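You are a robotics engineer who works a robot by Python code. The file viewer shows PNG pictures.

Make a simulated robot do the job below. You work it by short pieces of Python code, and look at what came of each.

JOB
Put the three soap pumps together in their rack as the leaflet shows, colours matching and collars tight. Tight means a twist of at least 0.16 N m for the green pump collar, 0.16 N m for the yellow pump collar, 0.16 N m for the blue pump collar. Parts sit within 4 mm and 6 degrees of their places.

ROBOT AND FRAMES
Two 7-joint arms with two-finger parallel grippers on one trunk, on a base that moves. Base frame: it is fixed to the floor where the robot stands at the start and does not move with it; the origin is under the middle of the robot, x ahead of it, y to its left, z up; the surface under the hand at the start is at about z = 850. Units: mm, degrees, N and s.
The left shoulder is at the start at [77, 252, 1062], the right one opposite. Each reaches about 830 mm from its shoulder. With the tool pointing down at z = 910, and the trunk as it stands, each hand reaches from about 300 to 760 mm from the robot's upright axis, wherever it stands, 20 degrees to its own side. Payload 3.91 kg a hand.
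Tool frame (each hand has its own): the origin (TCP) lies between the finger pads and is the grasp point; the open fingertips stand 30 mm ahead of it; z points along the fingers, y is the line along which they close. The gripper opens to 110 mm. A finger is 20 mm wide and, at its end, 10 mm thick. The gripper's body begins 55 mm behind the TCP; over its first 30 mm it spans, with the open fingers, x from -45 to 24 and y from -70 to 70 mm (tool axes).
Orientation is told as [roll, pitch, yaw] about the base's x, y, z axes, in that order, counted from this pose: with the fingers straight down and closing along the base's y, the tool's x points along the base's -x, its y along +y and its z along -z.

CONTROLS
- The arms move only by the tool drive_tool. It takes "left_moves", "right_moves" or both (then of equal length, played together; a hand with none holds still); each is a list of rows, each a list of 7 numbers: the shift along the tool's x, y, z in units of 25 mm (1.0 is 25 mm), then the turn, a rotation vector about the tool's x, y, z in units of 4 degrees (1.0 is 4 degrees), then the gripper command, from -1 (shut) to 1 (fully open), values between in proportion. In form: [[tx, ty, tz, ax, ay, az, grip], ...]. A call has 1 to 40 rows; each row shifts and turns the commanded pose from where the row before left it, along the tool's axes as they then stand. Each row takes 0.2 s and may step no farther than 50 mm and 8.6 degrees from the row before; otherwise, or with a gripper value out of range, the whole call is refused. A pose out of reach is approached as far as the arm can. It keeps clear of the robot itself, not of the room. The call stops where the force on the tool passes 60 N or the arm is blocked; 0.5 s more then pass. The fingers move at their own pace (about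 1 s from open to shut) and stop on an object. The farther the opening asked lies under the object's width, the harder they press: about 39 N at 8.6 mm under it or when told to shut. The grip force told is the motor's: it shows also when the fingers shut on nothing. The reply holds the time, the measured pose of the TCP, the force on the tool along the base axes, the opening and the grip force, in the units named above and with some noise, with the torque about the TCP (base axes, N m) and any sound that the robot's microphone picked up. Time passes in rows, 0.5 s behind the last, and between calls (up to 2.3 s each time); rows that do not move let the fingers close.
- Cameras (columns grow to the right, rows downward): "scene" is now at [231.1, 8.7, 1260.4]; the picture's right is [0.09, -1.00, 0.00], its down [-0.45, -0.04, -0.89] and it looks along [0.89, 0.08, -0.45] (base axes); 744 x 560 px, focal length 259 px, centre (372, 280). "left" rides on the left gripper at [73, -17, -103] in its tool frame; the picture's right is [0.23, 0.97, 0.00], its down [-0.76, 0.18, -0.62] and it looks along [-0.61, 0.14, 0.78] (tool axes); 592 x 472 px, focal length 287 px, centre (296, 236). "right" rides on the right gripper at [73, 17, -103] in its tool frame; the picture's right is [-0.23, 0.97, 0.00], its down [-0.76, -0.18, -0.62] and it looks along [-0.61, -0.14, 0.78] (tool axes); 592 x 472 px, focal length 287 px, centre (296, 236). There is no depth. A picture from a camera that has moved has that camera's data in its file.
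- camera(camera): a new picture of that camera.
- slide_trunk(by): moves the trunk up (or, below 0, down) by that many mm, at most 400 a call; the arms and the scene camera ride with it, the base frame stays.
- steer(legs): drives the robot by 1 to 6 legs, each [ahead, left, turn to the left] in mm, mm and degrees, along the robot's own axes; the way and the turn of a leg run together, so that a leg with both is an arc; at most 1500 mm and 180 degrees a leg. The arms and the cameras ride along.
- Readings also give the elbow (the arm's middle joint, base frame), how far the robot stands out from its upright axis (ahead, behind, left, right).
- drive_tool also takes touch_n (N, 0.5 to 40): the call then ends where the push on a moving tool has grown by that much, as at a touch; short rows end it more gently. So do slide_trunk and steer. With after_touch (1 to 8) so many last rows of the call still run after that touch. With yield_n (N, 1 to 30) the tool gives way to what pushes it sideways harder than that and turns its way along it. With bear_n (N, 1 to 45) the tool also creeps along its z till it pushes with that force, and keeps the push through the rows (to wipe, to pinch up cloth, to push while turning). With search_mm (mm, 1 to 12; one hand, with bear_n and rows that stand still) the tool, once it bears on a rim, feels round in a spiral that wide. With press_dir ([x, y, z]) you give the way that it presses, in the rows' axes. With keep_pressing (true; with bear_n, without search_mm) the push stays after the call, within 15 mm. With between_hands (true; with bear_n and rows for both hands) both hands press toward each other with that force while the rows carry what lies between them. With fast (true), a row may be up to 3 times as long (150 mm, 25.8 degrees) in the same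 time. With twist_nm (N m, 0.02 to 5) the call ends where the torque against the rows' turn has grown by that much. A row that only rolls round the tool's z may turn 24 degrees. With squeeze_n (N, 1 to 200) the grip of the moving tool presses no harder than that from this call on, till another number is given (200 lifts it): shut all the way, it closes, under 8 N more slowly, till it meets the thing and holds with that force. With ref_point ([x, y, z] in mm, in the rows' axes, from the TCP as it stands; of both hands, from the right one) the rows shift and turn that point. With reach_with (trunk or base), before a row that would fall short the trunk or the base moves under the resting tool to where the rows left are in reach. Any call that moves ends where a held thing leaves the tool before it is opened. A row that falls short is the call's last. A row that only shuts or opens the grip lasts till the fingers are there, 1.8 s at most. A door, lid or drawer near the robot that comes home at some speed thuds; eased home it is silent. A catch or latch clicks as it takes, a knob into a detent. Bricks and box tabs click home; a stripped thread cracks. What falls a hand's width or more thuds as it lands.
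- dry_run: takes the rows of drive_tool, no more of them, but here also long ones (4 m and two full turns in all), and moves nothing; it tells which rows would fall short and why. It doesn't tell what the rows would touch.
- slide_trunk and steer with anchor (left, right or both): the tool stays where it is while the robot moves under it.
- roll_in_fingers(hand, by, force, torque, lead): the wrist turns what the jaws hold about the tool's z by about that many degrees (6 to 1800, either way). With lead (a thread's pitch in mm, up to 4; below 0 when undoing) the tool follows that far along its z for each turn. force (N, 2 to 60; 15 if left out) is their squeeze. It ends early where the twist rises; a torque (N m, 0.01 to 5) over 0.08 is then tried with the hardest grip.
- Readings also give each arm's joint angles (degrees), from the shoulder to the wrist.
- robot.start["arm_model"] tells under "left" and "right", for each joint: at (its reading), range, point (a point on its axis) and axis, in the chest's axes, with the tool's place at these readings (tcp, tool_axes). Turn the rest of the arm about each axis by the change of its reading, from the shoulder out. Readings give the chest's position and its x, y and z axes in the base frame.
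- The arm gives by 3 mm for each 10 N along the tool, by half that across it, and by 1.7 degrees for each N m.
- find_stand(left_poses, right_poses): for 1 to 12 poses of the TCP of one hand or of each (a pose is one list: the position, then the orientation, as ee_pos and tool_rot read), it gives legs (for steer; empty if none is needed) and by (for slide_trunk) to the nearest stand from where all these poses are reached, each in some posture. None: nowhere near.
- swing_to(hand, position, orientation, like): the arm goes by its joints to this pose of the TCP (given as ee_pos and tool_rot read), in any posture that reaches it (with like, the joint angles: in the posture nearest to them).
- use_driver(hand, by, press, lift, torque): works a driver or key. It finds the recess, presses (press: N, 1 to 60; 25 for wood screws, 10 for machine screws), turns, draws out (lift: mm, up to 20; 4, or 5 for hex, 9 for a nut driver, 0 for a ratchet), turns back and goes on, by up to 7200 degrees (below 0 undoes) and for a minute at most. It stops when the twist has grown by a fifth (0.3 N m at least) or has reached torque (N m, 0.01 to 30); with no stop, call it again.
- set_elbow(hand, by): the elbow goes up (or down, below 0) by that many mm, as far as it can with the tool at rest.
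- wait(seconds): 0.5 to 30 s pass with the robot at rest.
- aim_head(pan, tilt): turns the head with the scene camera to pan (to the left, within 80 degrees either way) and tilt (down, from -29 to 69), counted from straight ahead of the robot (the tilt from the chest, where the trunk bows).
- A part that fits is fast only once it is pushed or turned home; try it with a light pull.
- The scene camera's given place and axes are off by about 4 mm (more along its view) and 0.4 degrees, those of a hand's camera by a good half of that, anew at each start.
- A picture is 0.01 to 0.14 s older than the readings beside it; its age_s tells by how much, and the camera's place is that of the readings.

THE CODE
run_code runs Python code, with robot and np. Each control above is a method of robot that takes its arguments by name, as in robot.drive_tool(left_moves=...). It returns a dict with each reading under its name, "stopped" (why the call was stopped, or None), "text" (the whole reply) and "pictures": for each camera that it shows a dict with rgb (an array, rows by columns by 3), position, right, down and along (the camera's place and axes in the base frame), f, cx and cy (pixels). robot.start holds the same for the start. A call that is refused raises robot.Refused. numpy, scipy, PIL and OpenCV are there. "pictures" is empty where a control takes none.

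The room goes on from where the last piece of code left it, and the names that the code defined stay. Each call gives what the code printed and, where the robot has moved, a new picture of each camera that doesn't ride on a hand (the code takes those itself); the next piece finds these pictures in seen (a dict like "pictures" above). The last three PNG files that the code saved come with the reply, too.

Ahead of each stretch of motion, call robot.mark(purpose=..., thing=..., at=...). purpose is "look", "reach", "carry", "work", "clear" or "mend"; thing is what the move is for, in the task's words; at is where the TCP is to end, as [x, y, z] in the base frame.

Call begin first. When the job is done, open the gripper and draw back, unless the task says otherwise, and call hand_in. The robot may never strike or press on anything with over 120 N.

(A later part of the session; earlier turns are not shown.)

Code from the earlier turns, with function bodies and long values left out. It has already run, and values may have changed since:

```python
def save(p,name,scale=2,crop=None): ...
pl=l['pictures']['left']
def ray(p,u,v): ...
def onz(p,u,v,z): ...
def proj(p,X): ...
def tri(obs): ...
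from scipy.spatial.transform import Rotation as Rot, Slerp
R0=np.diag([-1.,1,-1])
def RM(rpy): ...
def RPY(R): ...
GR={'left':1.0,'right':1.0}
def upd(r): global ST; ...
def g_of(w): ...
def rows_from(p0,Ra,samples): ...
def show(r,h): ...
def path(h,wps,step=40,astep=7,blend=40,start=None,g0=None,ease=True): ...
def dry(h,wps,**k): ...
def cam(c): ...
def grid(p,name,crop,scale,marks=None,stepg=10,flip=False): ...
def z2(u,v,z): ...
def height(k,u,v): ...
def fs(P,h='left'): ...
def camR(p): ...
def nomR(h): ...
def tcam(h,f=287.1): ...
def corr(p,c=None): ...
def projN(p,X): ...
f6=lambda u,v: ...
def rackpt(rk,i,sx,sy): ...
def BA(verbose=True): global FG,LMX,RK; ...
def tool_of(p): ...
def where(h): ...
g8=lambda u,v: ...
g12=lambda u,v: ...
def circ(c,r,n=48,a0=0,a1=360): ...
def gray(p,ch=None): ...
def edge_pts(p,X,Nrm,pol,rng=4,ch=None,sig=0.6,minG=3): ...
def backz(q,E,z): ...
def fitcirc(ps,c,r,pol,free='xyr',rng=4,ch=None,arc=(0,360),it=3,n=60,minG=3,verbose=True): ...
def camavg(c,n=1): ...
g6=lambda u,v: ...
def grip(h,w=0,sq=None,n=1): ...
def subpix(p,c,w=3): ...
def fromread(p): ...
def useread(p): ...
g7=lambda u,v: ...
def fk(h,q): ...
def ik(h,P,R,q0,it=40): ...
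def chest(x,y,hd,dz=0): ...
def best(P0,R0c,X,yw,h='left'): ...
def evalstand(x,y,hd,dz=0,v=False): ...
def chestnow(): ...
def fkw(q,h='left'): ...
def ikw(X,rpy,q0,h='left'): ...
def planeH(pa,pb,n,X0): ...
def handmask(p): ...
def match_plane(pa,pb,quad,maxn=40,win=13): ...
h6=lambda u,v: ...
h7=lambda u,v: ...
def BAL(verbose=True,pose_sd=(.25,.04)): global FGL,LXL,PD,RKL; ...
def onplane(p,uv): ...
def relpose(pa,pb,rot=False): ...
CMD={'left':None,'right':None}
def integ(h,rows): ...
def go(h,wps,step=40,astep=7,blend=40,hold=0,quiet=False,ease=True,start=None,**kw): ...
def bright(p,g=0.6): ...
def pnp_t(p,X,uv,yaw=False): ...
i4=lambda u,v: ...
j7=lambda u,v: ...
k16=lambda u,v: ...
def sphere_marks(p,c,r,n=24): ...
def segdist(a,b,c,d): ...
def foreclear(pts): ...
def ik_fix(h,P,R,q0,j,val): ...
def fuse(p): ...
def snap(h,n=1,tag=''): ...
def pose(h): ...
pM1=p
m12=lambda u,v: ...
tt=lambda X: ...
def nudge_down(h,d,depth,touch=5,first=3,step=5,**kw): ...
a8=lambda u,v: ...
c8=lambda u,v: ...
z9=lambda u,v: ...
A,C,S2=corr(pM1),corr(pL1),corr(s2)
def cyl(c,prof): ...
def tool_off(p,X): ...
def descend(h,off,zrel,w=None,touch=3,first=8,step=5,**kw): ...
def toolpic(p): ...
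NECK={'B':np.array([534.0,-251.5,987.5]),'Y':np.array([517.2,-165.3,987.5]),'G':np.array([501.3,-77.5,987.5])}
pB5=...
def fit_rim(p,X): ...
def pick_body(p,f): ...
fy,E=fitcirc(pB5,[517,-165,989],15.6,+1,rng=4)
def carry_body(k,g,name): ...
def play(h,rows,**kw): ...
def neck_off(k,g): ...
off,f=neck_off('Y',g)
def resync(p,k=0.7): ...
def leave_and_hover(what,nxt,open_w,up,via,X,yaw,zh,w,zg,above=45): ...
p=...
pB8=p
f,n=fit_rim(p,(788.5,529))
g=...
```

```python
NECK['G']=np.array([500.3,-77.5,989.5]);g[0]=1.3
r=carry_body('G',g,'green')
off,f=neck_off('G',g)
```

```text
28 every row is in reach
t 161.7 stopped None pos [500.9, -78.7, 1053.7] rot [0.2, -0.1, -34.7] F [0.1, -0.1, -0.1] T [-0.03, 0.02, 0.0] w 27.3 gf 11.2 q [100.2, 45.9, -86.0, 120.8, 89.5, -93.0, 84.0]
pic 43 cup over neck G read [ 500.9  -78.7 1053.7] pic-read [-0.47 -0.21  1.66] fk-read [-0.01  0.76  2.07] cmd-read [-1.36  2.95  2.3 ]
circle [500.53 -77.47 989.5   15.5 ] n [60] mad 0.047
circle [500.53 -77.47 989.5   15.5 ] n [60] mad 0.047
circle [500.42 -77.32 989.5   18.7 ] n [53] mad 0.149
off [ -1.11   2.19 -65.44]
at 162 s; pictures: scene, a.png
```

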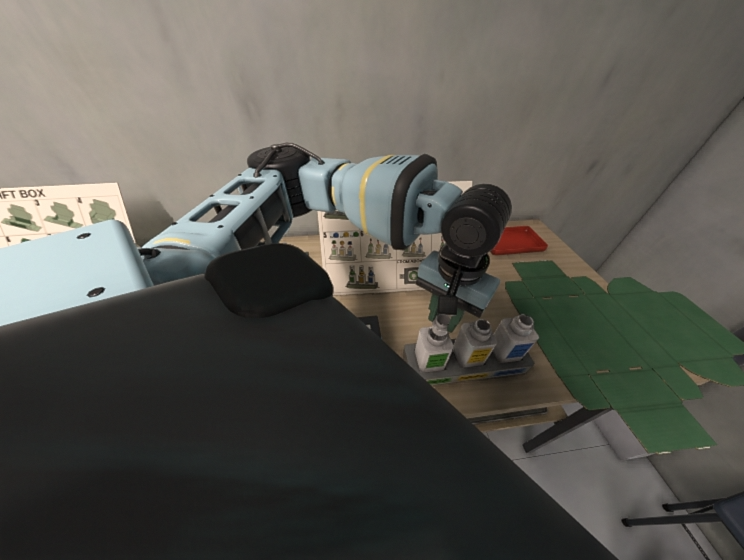

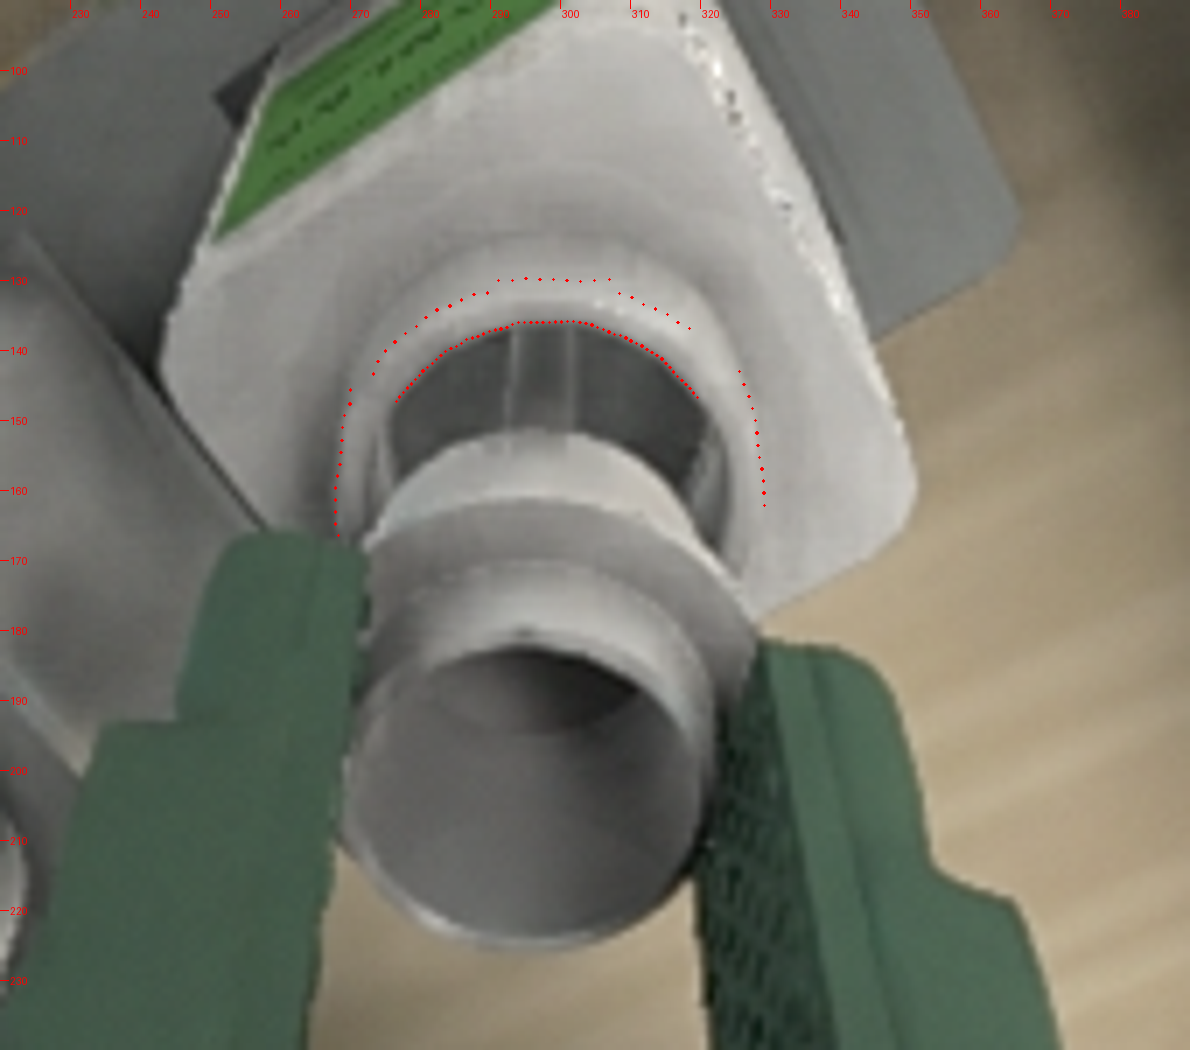

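```python
NECK['G']=np.array([500.5,-77.4,989.5])
r=descend('left',off*.85,40,touch=3,first=7,step=4)
p=snap('left',tag='body in green');grid(bright(p,.8),'a.png',(200,90,410,260),4);resync(p);print(p['tcp'])
grid(bright(pB8,.8),'b.png',(50,30,200,120),11)
grid(pl,'c.png',(170,195,400,305),8)
```

```text
t 164.5 stopped stopped in row 11 (left hand): the force on the tool changed by as much as was asked; the commanded pose now lies on the row's line, as far along as the tool got pos [496.8, -75.6, 1023.9] rot [0.2, -0.1, -34.7] F [0.4, 0.0, -0.4] T [0.01, -0.01, 0.04] w 26.9 gf 11.0 q [97.4, 46.3, -88.8, 121.3, 85.5, -89.9, 84.2]
pic 44 body in green read [ 496.8  -75.6 1023.9] pic-read [ 1.55  0.73 -1.05] fk-read [ 0.71 -0.76 -0.27] cmd-read [ 1.8   1.71 -0.44]
[ 497.55  -75.61 1023.46]
at 164 s; pictures: scene, a.png, b.png, c.png
```

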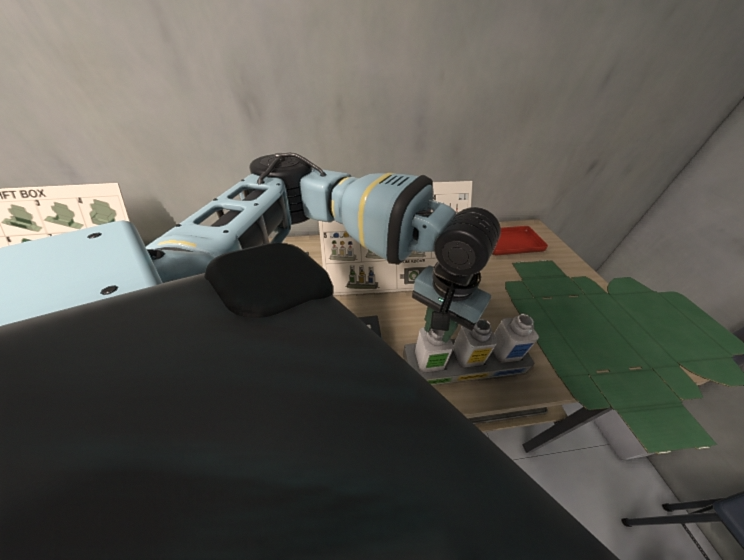

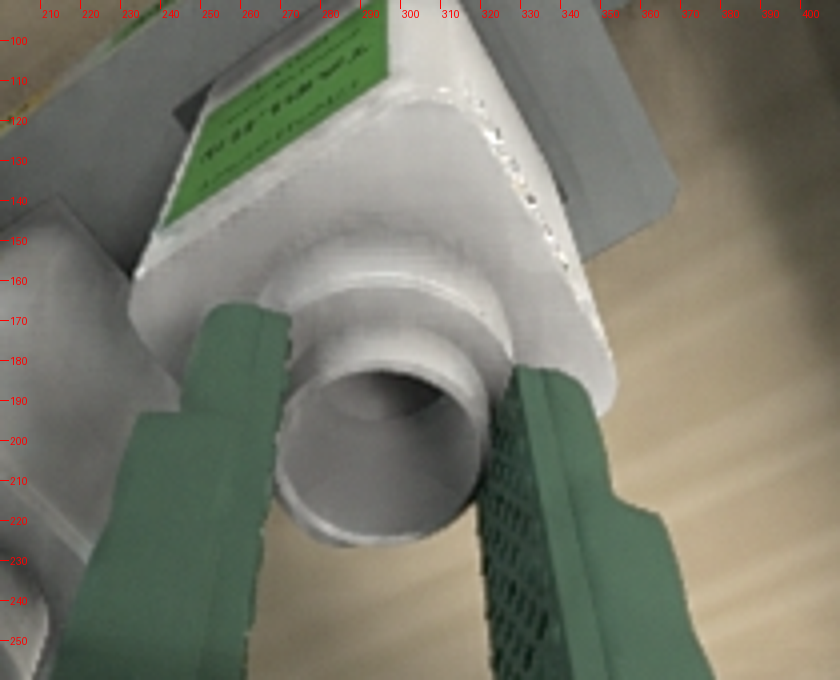

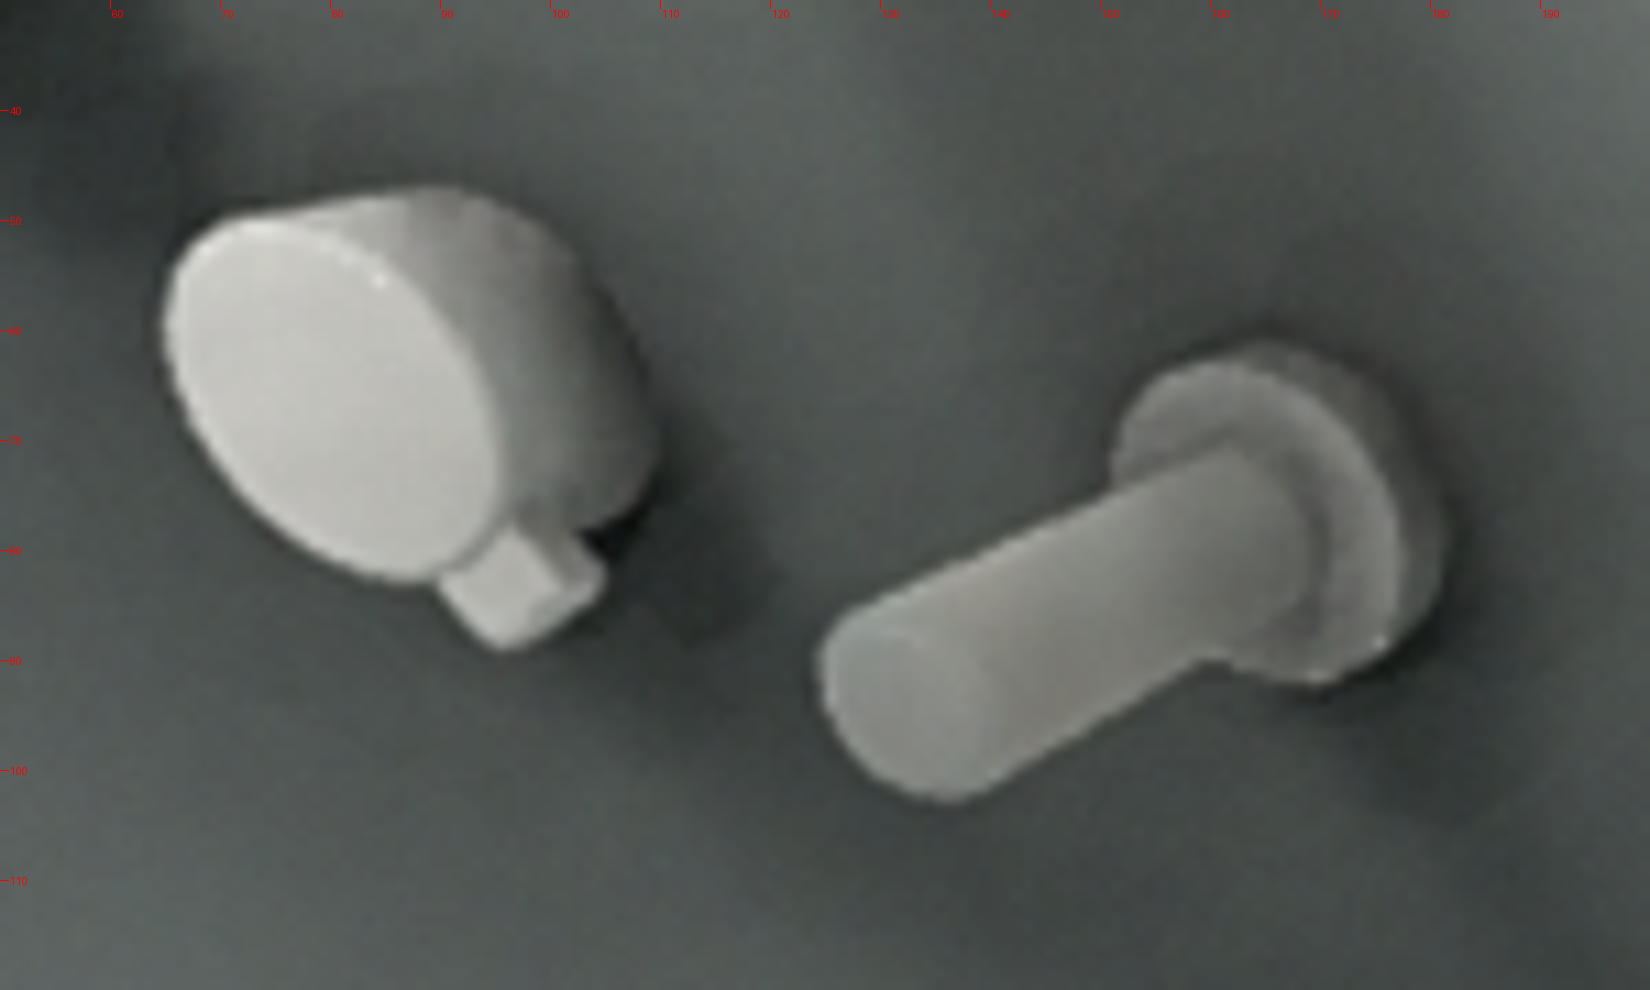

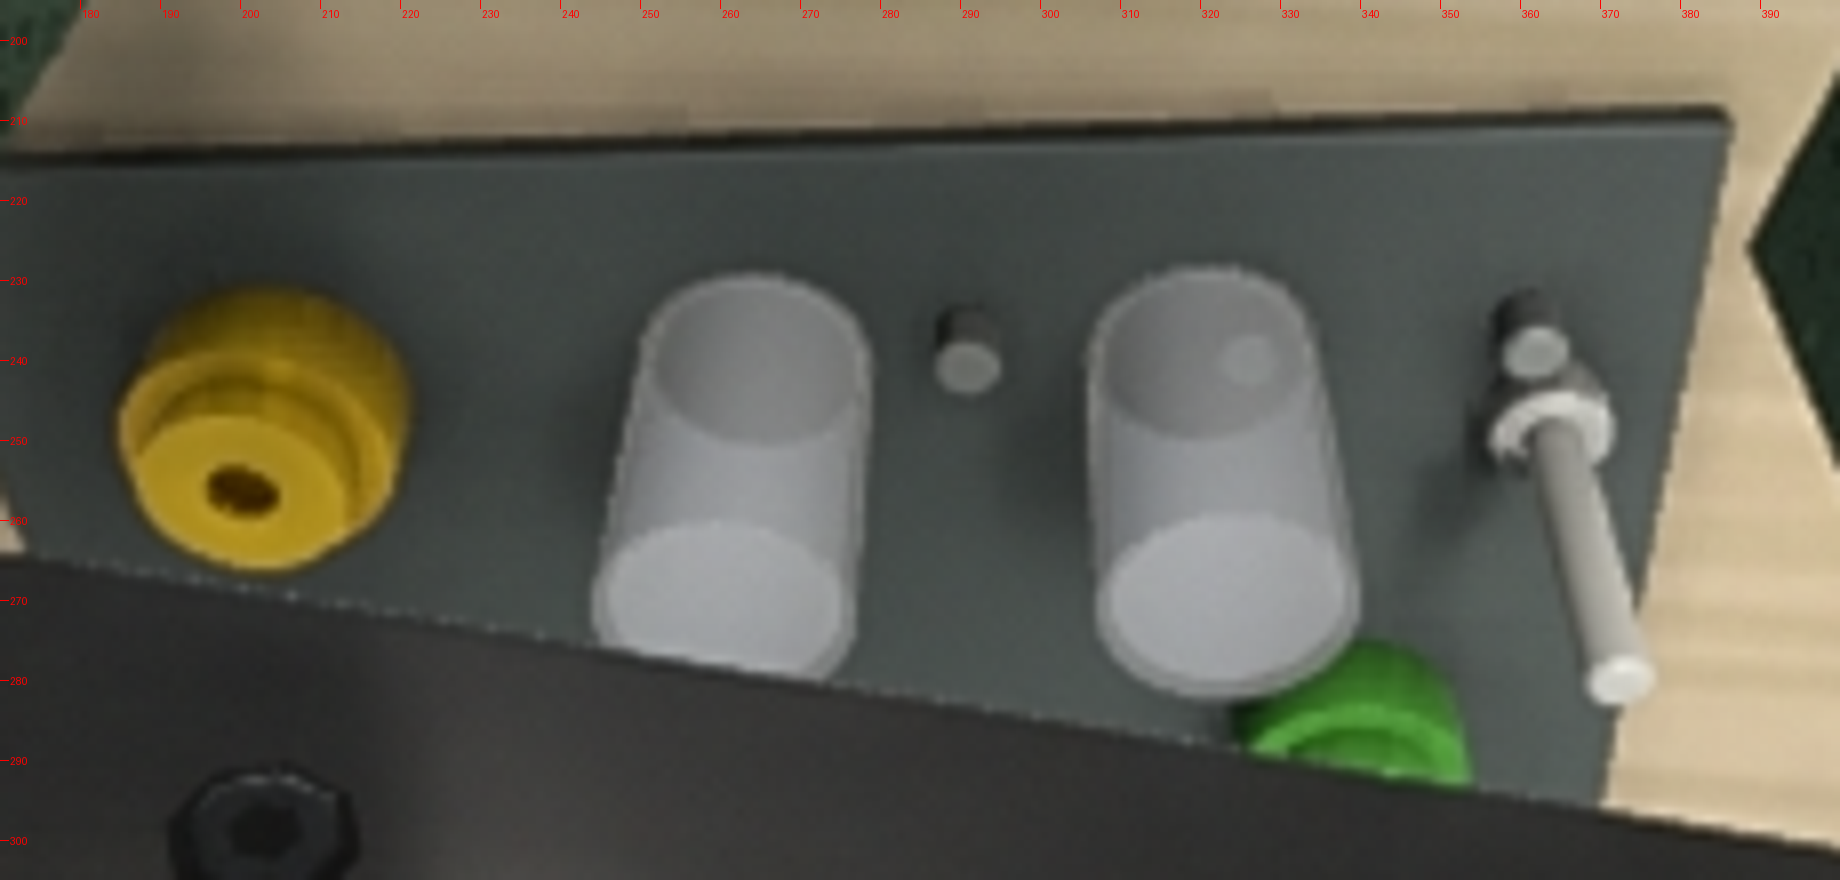

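```python
b11=lambda u,v:(50+u/11,30+v/11);l8=lambda u,v:(170+u/8,195+v/8)
Bq,Lq=corr(pB8),corr(pl)
print('stem3',tri([(A,*a8(1141,379)),(Bq,*b11(905,713))]))
print('head2',tri([(C,*c8(924,240)),(Bq,*b11(332,401))]))
f,E=fitcirc([pB8,pM1],[722.7,433.6,929],5.5,-1,free='xyzr',rng=2,arc=(100,260))
f_,E=fitcirc([pB8],[f[0],f[1],864],11,0,free='zr',rng=2,arc=(-100,100))
print('stem1',tri([(Lq,*l8(1621,681)),(S2,*z9(275,680))]),onz(Lq,*l8(1621,681),f[2]))
print('stem2',onz(S2,*z9(662,470),f[2]),'stem3 by scene',onz(S2,*z9(985,450),f[2]))
for n,uv,z in (('colY',l8(243,491),888.5),('capB',l8(725,608),924),('capA',l8(1229,606),924),('peg1',l8(1535,351),867)): print(n,onz(Lq,*uv,z))
for n,uv,z in (('colY',(1110,1097),888.5),('colB',(1280,860),888.5),('colG',(565,688),888.5),('capB',(757,880),924),('capA',(463,787),924),('capC',(828,532),924),('head1',(1000,775),881.5),('head2',(1057,690),881.5),('head3',(1440,643),881.5),('spring1',(727,520),880)): print(n,'scene',onz(S2,*z9(*uv),z))
print('capB tri',tri([(Lq,*l8(725,608)),(S2,*z9(757,880))]))
print('spring1',onz(A,*a8(1487,368),880),'spring2',onz(A,*a8(925,845),880))
```

```text
stem3 (array([722.98, 434.8 , 928.49]), [array([-0.2,  0.4]), array([-0.5, -0.6])])
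head2 (array([691.34, 382.35, 878.29]), [array([-0.,  0.]), array([-0., -0.])])
circle [723.12 435.22 927.97   5.34] n [60, 60] mad 0.116
circle [723.12 435.22 860.16  11.14] n [55] mad 0.169
stem1 (array([501.26, 491.69, 926.15]), [array([-0.1,  1. ]), array([-0.2,  0.5])]) [497.78 489.96 927.97]
stem2 [650.75 497.69 927.97] stem3 by scene [724.59 434.4  927.97]
colY [545.88 265.74 888.5 ]
capB [518.51 348.4  924.  ]
capA [499.77 425.59 924.  ]
peg1 [481.09 480.48 867.  ]
colY scene [550.86 264.21 888.5 ]
colB scene [653.75 283.07 888.5 ]
colG scene [589.93 479.08 888.5 ]
capB scene [523.55 346.01 924.  ]
capA scene [504.33 423.69 924.  ]
capC scene [659.89 441.04 924.  ]
head1 scene [645.47 365.87 881.5 ]
head2 scene [691.42 379.85 881.5 ]
head3 scene [789.08 309.49 881.5 ]
spring1 scene [706.37 523.34 880.  ]
capB tri (array([525.55, 348.83, 919.53]), [array([-0.2,  1.3]), array([-0.4,  0.7])])
spring1 [701.09 525.64 880.  ] spring2 [796.31 482.61 880.  ]
at 164 s; pictures: none, as the robot has not moved
```

```python
NECK['G']=np.array([499.6,-77.0,989.5])
STEM={'B':(723,435),'Y':(649,499),'G':(498,490)}
def fit_stem(p,X):
    f,E=fitcirc(p,[X[0],X[1],928],5.4,-1,free='xy',rng=9,arc=(95,265),n=40)
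    f,E=fitcirc(p,f[:3],5.4,-1,free='xyr',rng=2,arc=(85,275),n=40)
    f2,E2=fitcirc(p,[f[0],f[1],861],11.1,-1,free='xyr',rng=3,arc=(-115,115))
    grid(bright(p,.8),'a.png',(230,80,370,220),7,marks=E+E2)
    return f,len(E[0])
p=leave_and_hover('pump body in the green bottle','stem for the blue bottle',40,1065,[([620,240,1075],None)],STEM['B'],-35,975,30,935)
pS1=p;f,n=fit_stem(p,STEM['B']);print(tool_off(p,f));save(p,'b.png',2)
```

```text
18 every row is in reach
t 165.0 stopped None pos [496.8, -75.6, 1023.9] rot [0.2, -0.1, -34.7] F [-0.6, 0.4, 0.5] T [-0.02, 0.01, -0.01] w 40.0 gf 0.0 q [97.3, 46.3, -88.8, 121.3, 85.5, -89.9, 84.2]
t 169.3 stopped None pos [724.6, 434.4, 976.0] rot [-0.1, 0.1, -35.0] F [0.6, -0.8, -0.8] T [0.03, -0.02, 0.0] w 30.4 gf 0.1 q [98.4, 112.0, -100.4, 91.0, 91.5, -75.7, -12.4]
pic 45 hover stem for the blue bottle read [724.6 434.4 976. ] pic-read [ 0.24 -0.84 -0.37] fk-read [-0.68 -1.79 -0.77] cmd-read [-1.6  0.6 -1. ]
circle [722.77 433.49 928.     5.4 ] n [40] mad 0.051
circle [722.7  433.52 928.     5.46] n [40] mad 0.062
circle [722.34 433.81 861.    10.93] n [54] mad 0.079
[ -1.75   0.   -47.62]
at 169 s; pictures: scene, a.png, b.png
```

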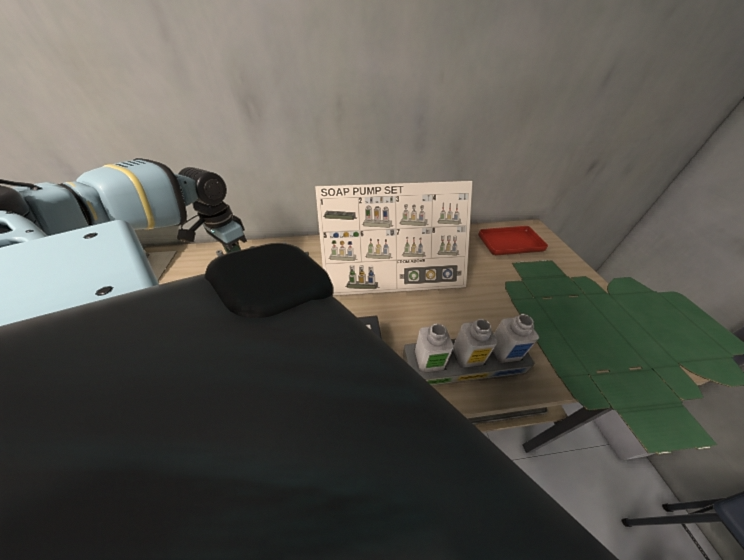

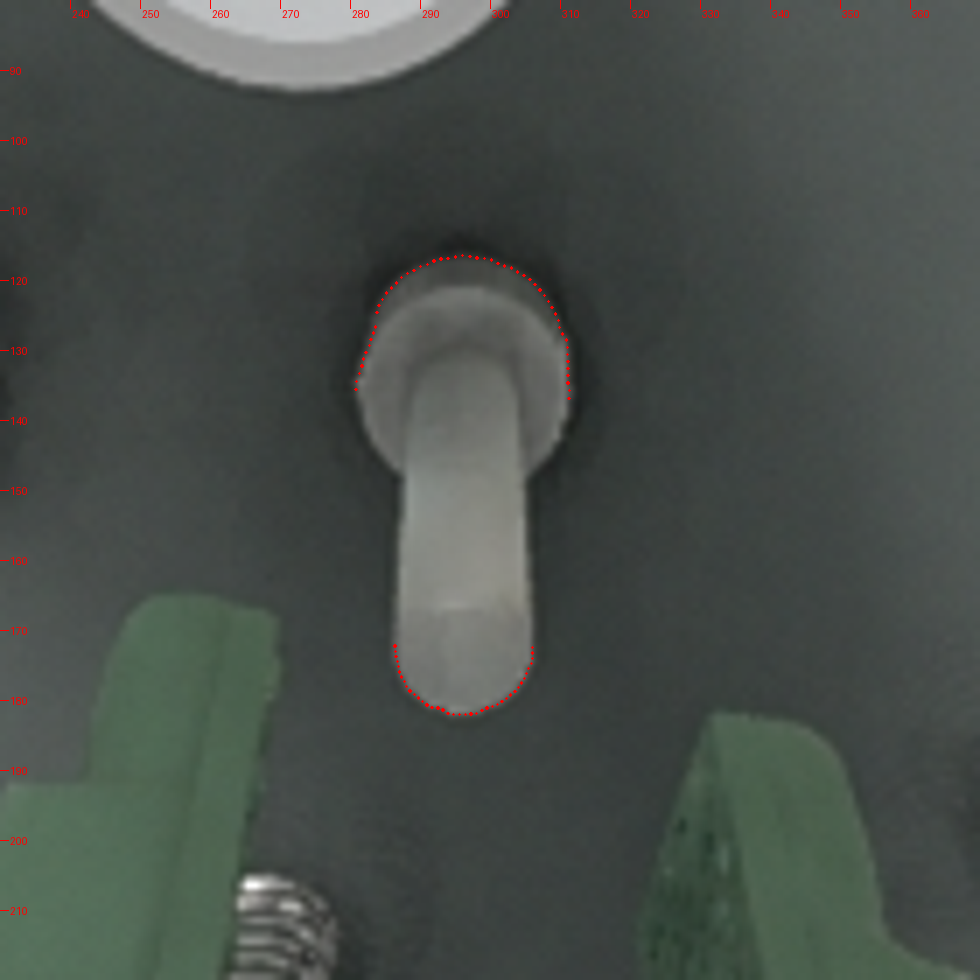

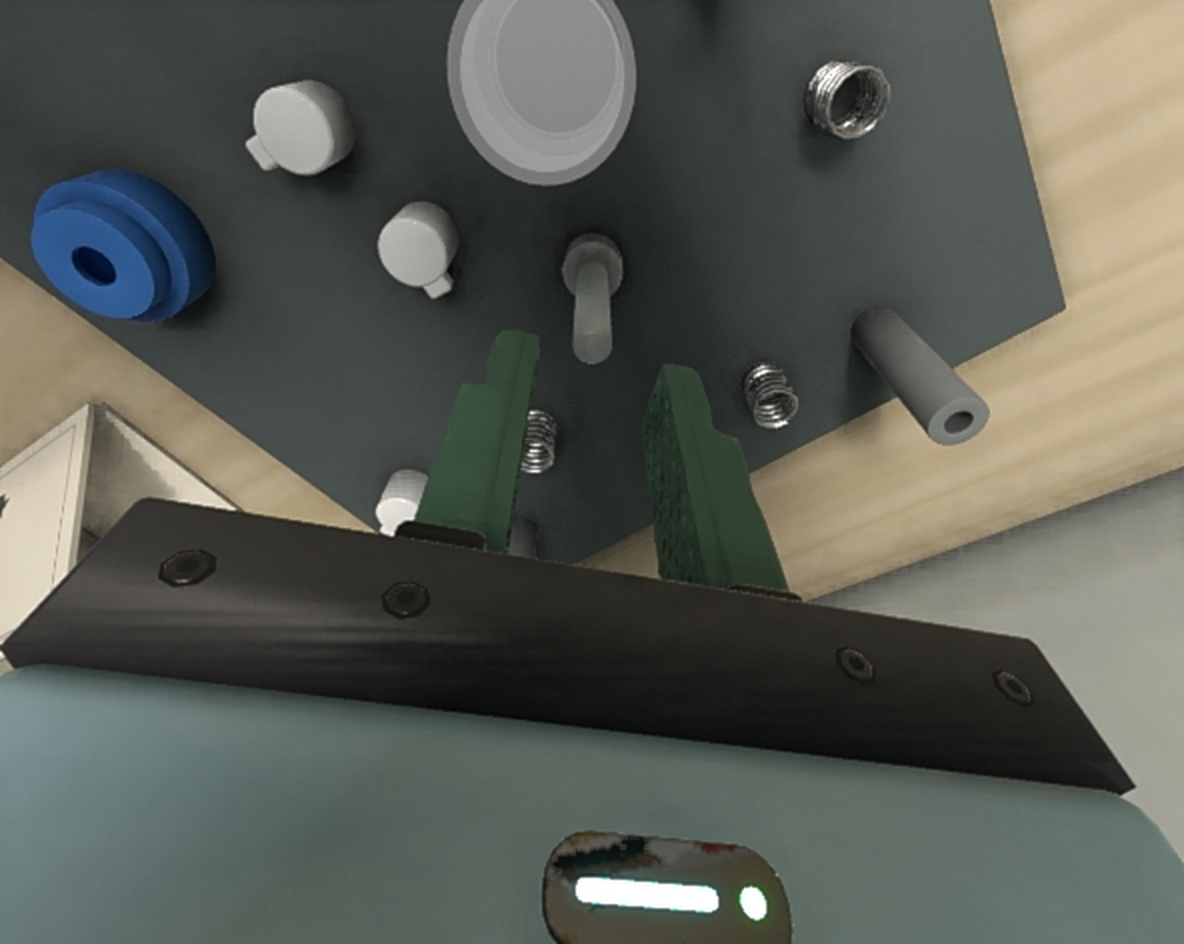

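```python
def pick(p,f,zg,w,sq,touch=2.5,first=10,step=5):
    off=tool_off(p,f)-p['Rt']@R0@[0,-0.6,0]
    lag=CMD['left'][0]-p['tcp'];off[:2]-=0.3*np.clip(lag[:2],-3,3)
    r=descend('left',off,p['tcp'][2]-zg,w=w,touch=touch,first=first,step=step)
    if r['stopped']: print('TOUCH');return None
    grip('left',0,sq=sq)
    return snap('left',tag='held')
def stem_in_hand(q,zb):
    t=toolpic(q)
    f,E=fitcirc(t,[0,-.6,zb+74],5.45,0,free='xy',rng=5,arc=(100,260),n=40)
    f,E=fitcirc(t,f[:3],5.45,0,free='xy',rng=2,arc=(100,260),n=40)
    f2,E2=fitcirc(t,[f[0],f[1],zb+7],10.95,0,free='xy',rng=3,arc=(-115,115))
    grid(bright(q,.8),'a.png',(240,110,360,260),8,marks=E+E2);return f,f2
q=pick(p,f,936,24,12);pS2=q
zb=854-q['tcp'][2];print(zb);ft,fb=stem_in_hand(q,zb)
```

```text
t 171.5 stopped None pos [722.8, 435.5, 936.2] rot [-0.1, 0.1, -35.0] F [0.3, 0.0, -0.1] T [-0.01, 0.01, 0.0] w 24.4 gf 0.2 q [97.1, 110.2, -106.7, 89.4, 92.4, -68.1, -12.6]
t 172.9 stopped None pos [722.8, 435.5, 936.2] rot [-0.1, 0.1, -35.0] F [0.2, 0.0, 0.1] T [0.03, -0.01, 0.01] w 9.4 gf 20.8 q [97.1, 110.2, -106.7, 89.4, 92.4, -68.1, -12.6]
pic 46 held read [722.8 435.5 936.2] pic-read [-0.35 -0.81 -1.15] fk-read [-1.25 -1.54 -0.73] cmd-read [-0.77 -0.45 -0.82]
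-81.57376273810917
circle [ 0.59  0.5  -7.57  5.45] n [37] mad 0.218
circle [ 0.6   0.54 -7.57  5.45] n [32] mad 0.172
circle [  0.82  -0.44 -74.57  10.95] n [54] mad 0.086
at 173 s; pictures: scene, a.png
```

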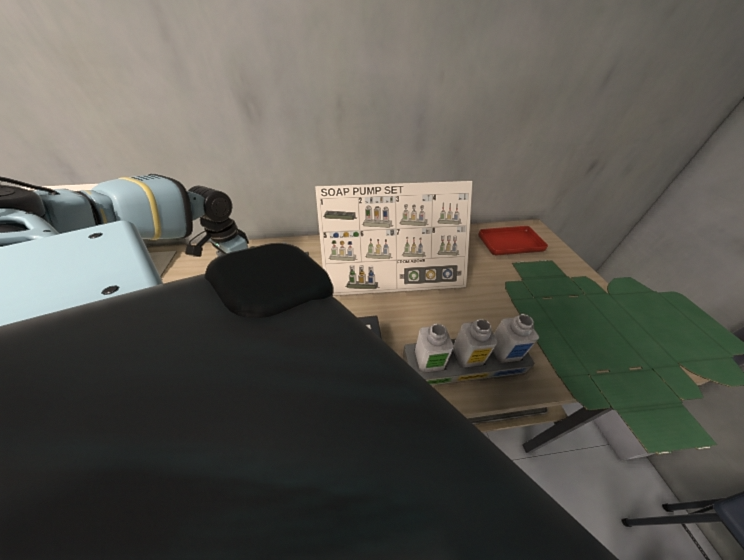

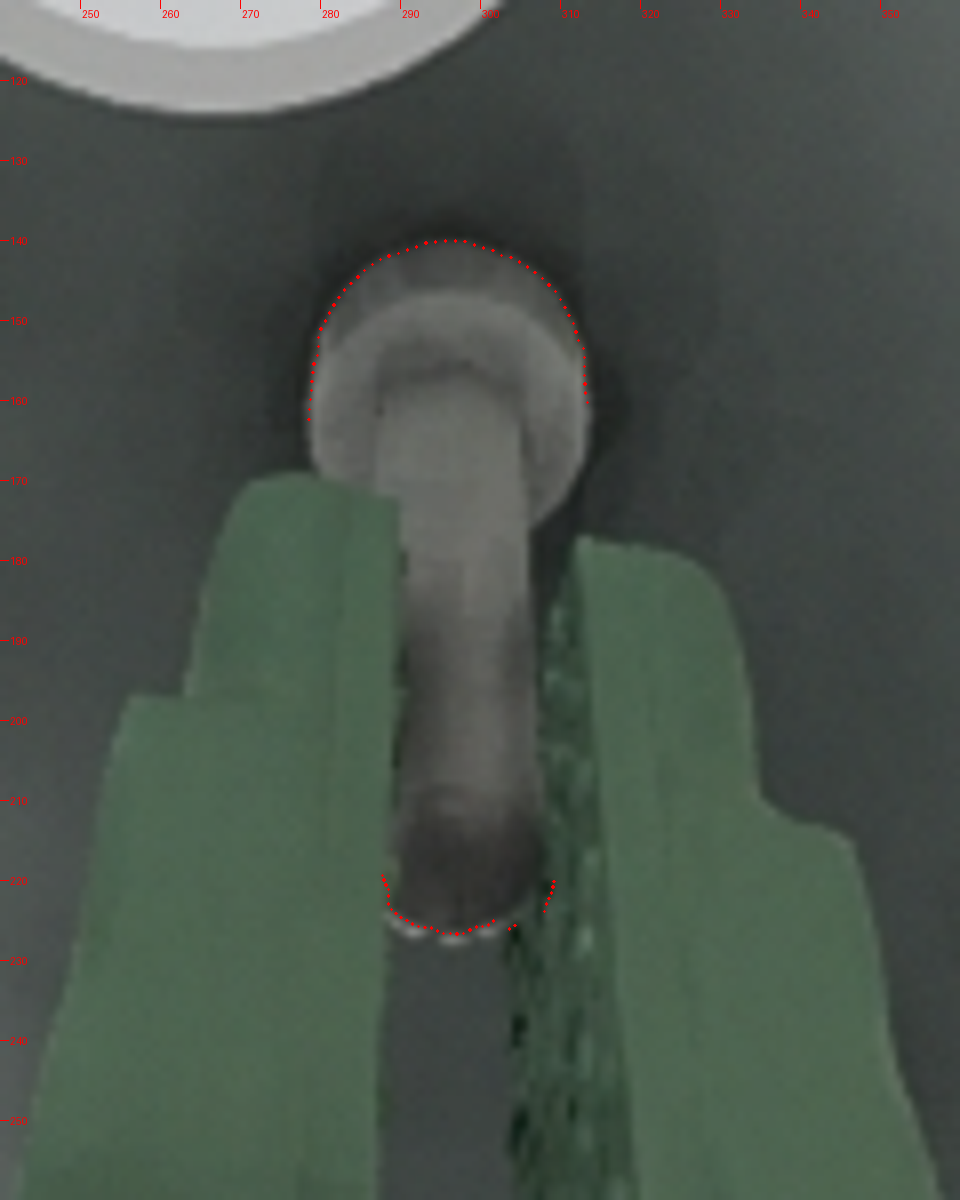

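```python
RIMZ=1003.5
def carry(k,part_xy,zlift,ztravel,zh,thing,zend,via=(640,260),yaw=-35,hold=4,yaw_via=None):
    a,R_=CMD['left'];Rg=RM([0,0,yaw]);N=NECK[k]-Rg@R0@[part_xy[0],part_xy[1],0]
    wps=[([a[0],a[1],zlift],None)]+([([via[0],via[1],ztravel-15],None if yaw_via is None else [0,0,yaw_via])] if via else [])+[([N[0],N[1],ztravel],Rg),([N[0],N[1],zh],None)]
    d=dry('left',wps,step=36,astep=7.5,blend=36,start=CMD['left'])
    if 'every row' not in d['text']: return None
    robot.mark(purpose='carry',thing=thing,at=[float(N[0]),float(N[1]),float(zend)])
    r=go('left',wps,step=36,astep=7.5,blend=36,start=CMD['left'],hold=hold)
    return snap('left',tag=thing+' hover')
def stem_off(p,k,zb,fb):
    f,E=fitcirc(p,[*NECK[k][:2],RIMZ],12.0,+1,free='xy',rng=7,arc=(-60,60));f,E=fitcirc(p,f[:3],12.0,+1,free='xy',rng=2,arc=(-60,60))
    fo,Eo=fitcirc(p,[f[0],f[1],RIMZ-11],18.4,0,free='xy',rng=2,arc=(-110,110))
    f2,E2=fitcirc(toolpic(p),fb[:3],10.95,0,free='xy',rng=2,arc=(-115,115))
    grid(bright(p,.8),'a.png',(240,90,360,210),9,marks=E+Eo+E2)
    off=f[:3]-(p['tcp']+p['Rt']@R0@f2[:3]);print('off',off,'lag',CMD['left'][0]-p['tcp']);return off,f
p=carry('B',fb,1030,1135,1093,'stem for the blue bottle',1050)
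pS3=p;off,f=stem_off(p,'B',zb,fb)
```

```text
26 every row is in reach
t 179.0 stopped None pos [530.9, -251.2, 1091.4] rot [-0.1, 0.1, -35.0] F [-0.5, 0.0, 0.3] T [0.0, 0.01, 0.03] w 9.4 gf 20.2 q [102.1, 18.1, -81.9, 77.8, 88.0, -97.6, 68.6]
pic 47 stem for the blue bottle hover read [ 530.9 -251.2 1091.4] pic-read [ 0.26 -0.12  1.13] fk-read [-0.54 -1.84  0.47] cmd-read [ 1.68 -0.17  1.6 ]
circle [ 534.   -252.22 1003.5    12.  ] n [60] mad 0.046
circle [ 534.   -252.22 1003.5    12.  ] n [60] mad 0.046
circle [ 534.6  -252.42  992.5    18.4 ] n [45] mad 0.119
circle [  0.66  -0.39 -74.57  10.95] n [53] mad 0.127
off [  3.01   0.37 -13.86] lag [1.77 0.49 1.06]
at 179 s; pictures: scene, a.png
```

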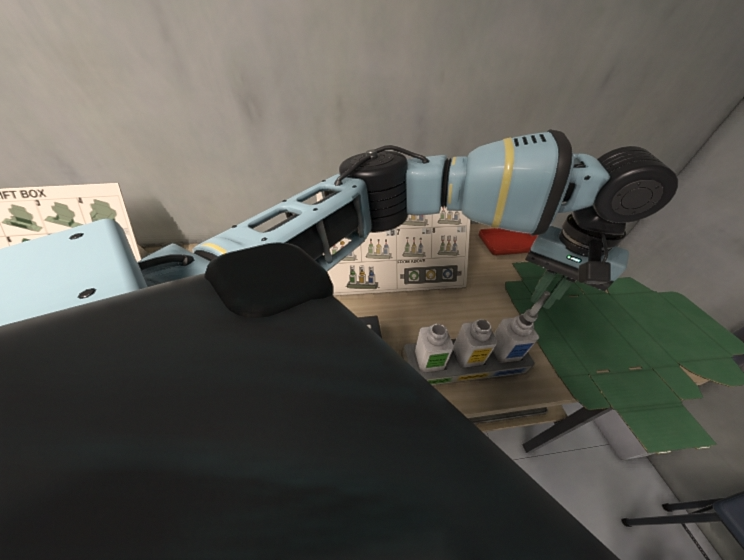

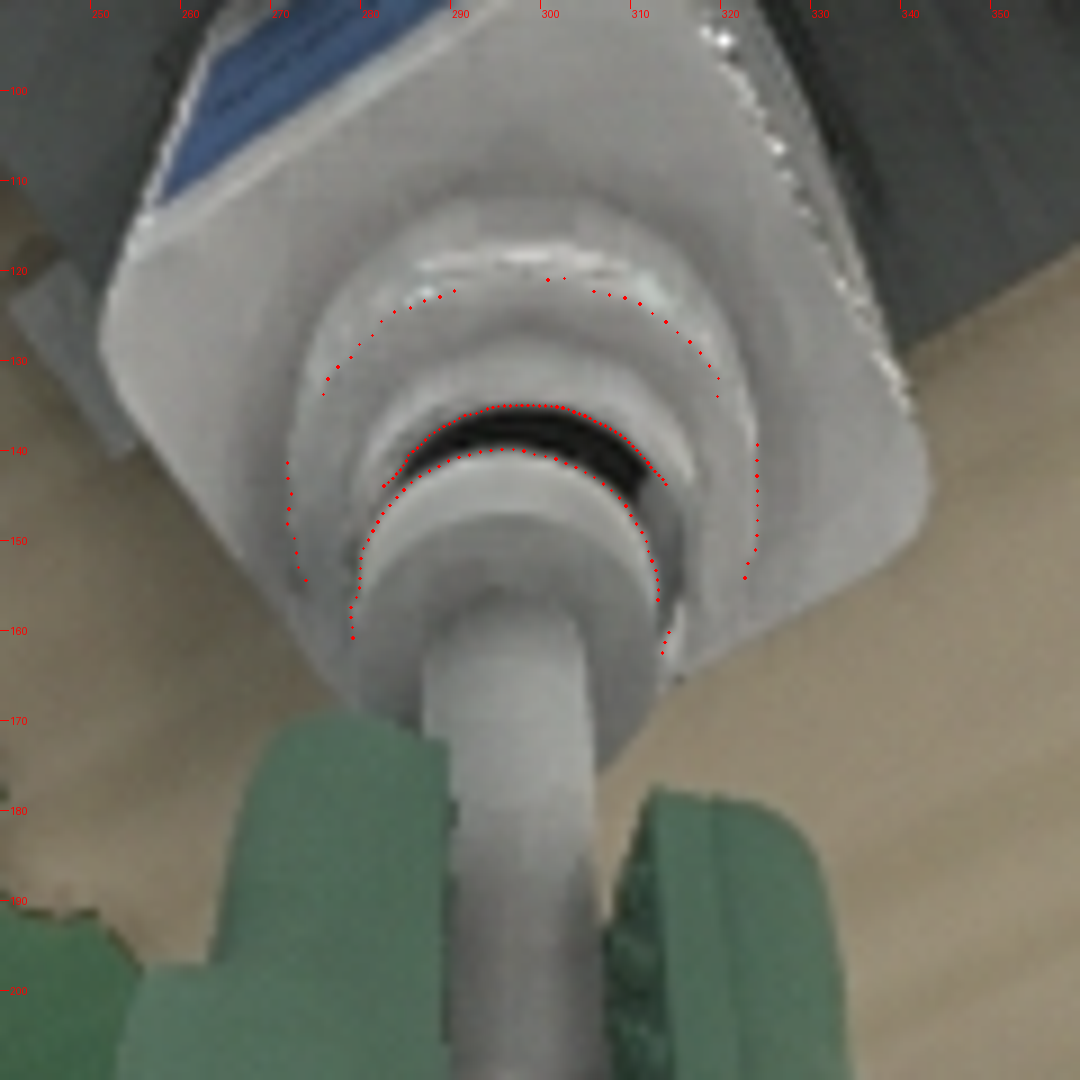

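```python
r=descend('left',off*[.8,.9,0],56,touch=2.5,first=4,step=4)
p=snap('left',tag='stem in blue');grid(bright(p,.8),'a.png',(220,90,380,260),6);print(p['tcp'],p['tcp'][2]+zb)
```

```text
t 182.5 stopped stopped in row 15 (left hand): the force on the tool changed by as much as was asked; the commanded pose now lies on the row's line, as far along as the tool got pos [535.1, -251.1, 1051.0] rot [-0.1, 0.1, -35.0] F [-1.5, 0.5, 0.5] T [0.04, -0.03, 0.02] w 9.4 gf 20.4 q [99.4, 18.7, -84.5, 78.1, 86.1, -93.6, 68.1]
pic 48 stem in blue read [ 535.1 -251.1 1051. ] pic-read [0.42 0.41 0.26] fk-read [-1.2  -1.56  0.57] cmd-read [-0.11  0.06  0.28]
[ 534.84 -251.48 1051.28] 969.7019275829911
at 182 s; pictures: scene, a.png
```

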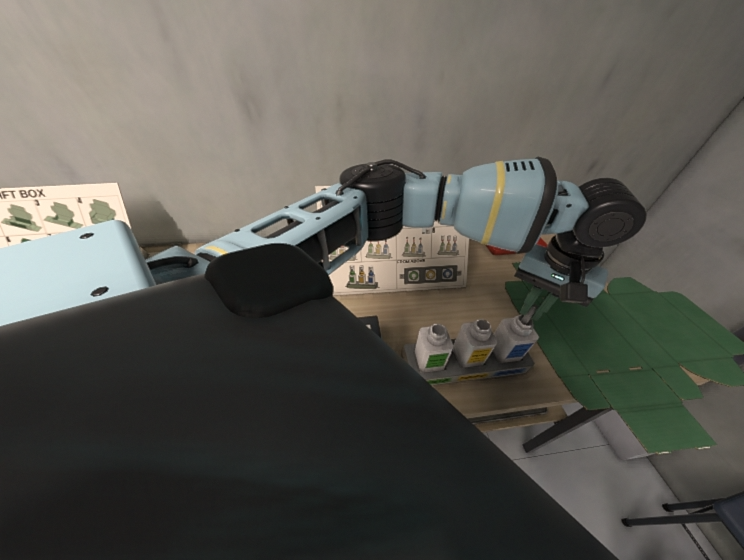

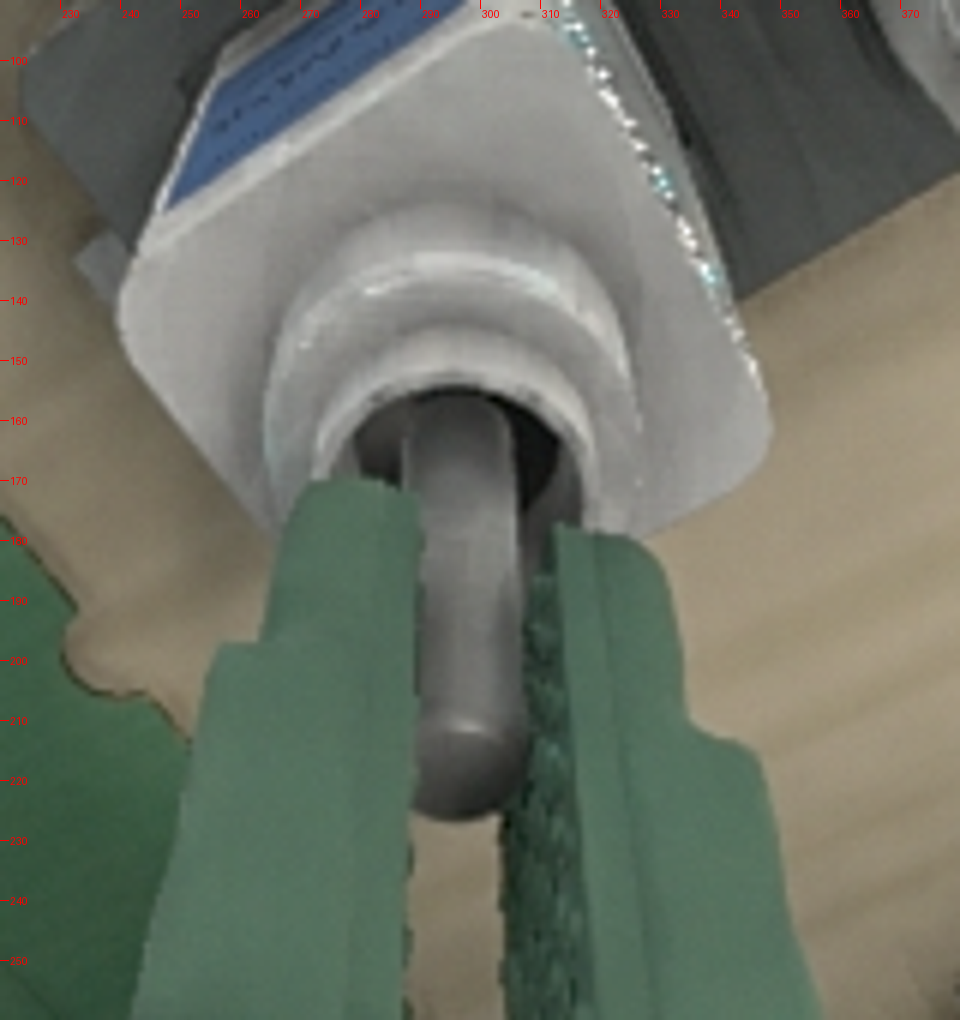

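```python
NECK['B']=np.array([534.2,-252.0,989.5]);resync(p,.5)
p=leave_and_hover('stem in the blue bottle','stem for the yellow bottle',24,1110,[([590,280,1090],None)],STEM['Y'],-35,975,28,935)
pS4=p;f,n=fit_stem(p,STEM['Y']);print(tool_off(p,f));save(p,'b.png',2)
if n>30 and np.hypot(*tool_off(p,f)[:2])<6 and abs(f[3]-5.45)<.3:
    q=pick(p,f,936,24,12);zb=854-q['tcp'][2];print(zb);ft,fb=stem_in_hand(q,zb)
```

```text
24 every row is in reach
t 183.0 stopped None pos [535.0, -251.1, 1051.1] rot [-0.1, 0.1, -35.0] F [0.2, 0.4, 0.0] T [0.01, -0.03, 0.03] w 23.6 gf 0.0 q [99.4, 18.7, -84.5, 78.1, 86.1, -93.6, 68.1]
t 188.5 stopped None pos [651.1, 497.0, 973.9] rot [0.1, -0.1, -35.1] F [-0.4, 0.3, 0.3] T [0.01, -0.03, 0.02] w 28.1 gf 0.1 q [101.5, 127.1, -102.7, 98.8, 88.5, -76.5, -19.4]
pic 49 hover stem for the yellow bottle read [651.1 497.  973.9] pic-read [-0.3   1.16 -0.05] fk-read [-0.82  0.08  0.33] cmd-read [-2.1  2.   1.1]
circle [647.99 497.91 928.     5.4 ] n [40] mad 0.056
circle [647.84 497.97 928.     5.53] n [40] mad 0.026
circle [648.11 497.85 861.    11.29] n [48] mad 0.135
[ -2.89   0.56 -46.  ]
t 190.8 stopped None pos [646.0, 499.3, 938.4] rot [0.1, -0.1, -35.1] F [-0.6, 0.1, 0.5] T [0.01, 0.04, -0.01] w 23.9 gf 0.0 q [103.6, 126.5, -109.6, 97.7, 86.8, -71.4, -19.4]
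t 192.3 stopped None pos [646.1, 499.4, 938.4] rot [0.1, -0.1, -35.1] F [0.1, 0.6, 0.3] T [-0.01, -0.01, 0.0] w 9.9 gf 21.1 q [103.6, 126.5, -109.6, 97.6, 86.8, -71.3, -19.4]
pic 50 held read [646.1 499.4 938.4] pic-read [ 2.    0.23 -2.59] fk-read [-0.16 -1.01 -1.28] cmd-read [ 0.88  0.17 -1.4 ]
-83.10949916186655
circle [ 1.05 -0.25 -9.11  5.45] n [34] mad 0.218
circle [ 1.06 -0.31 -9.11  5.45] n [30] mad 0.136
circle [  1.34  -0.06 -76.11  10.95] n [54] mad 0.127
at 192 s; pictures: scene, b.png, a.png
```

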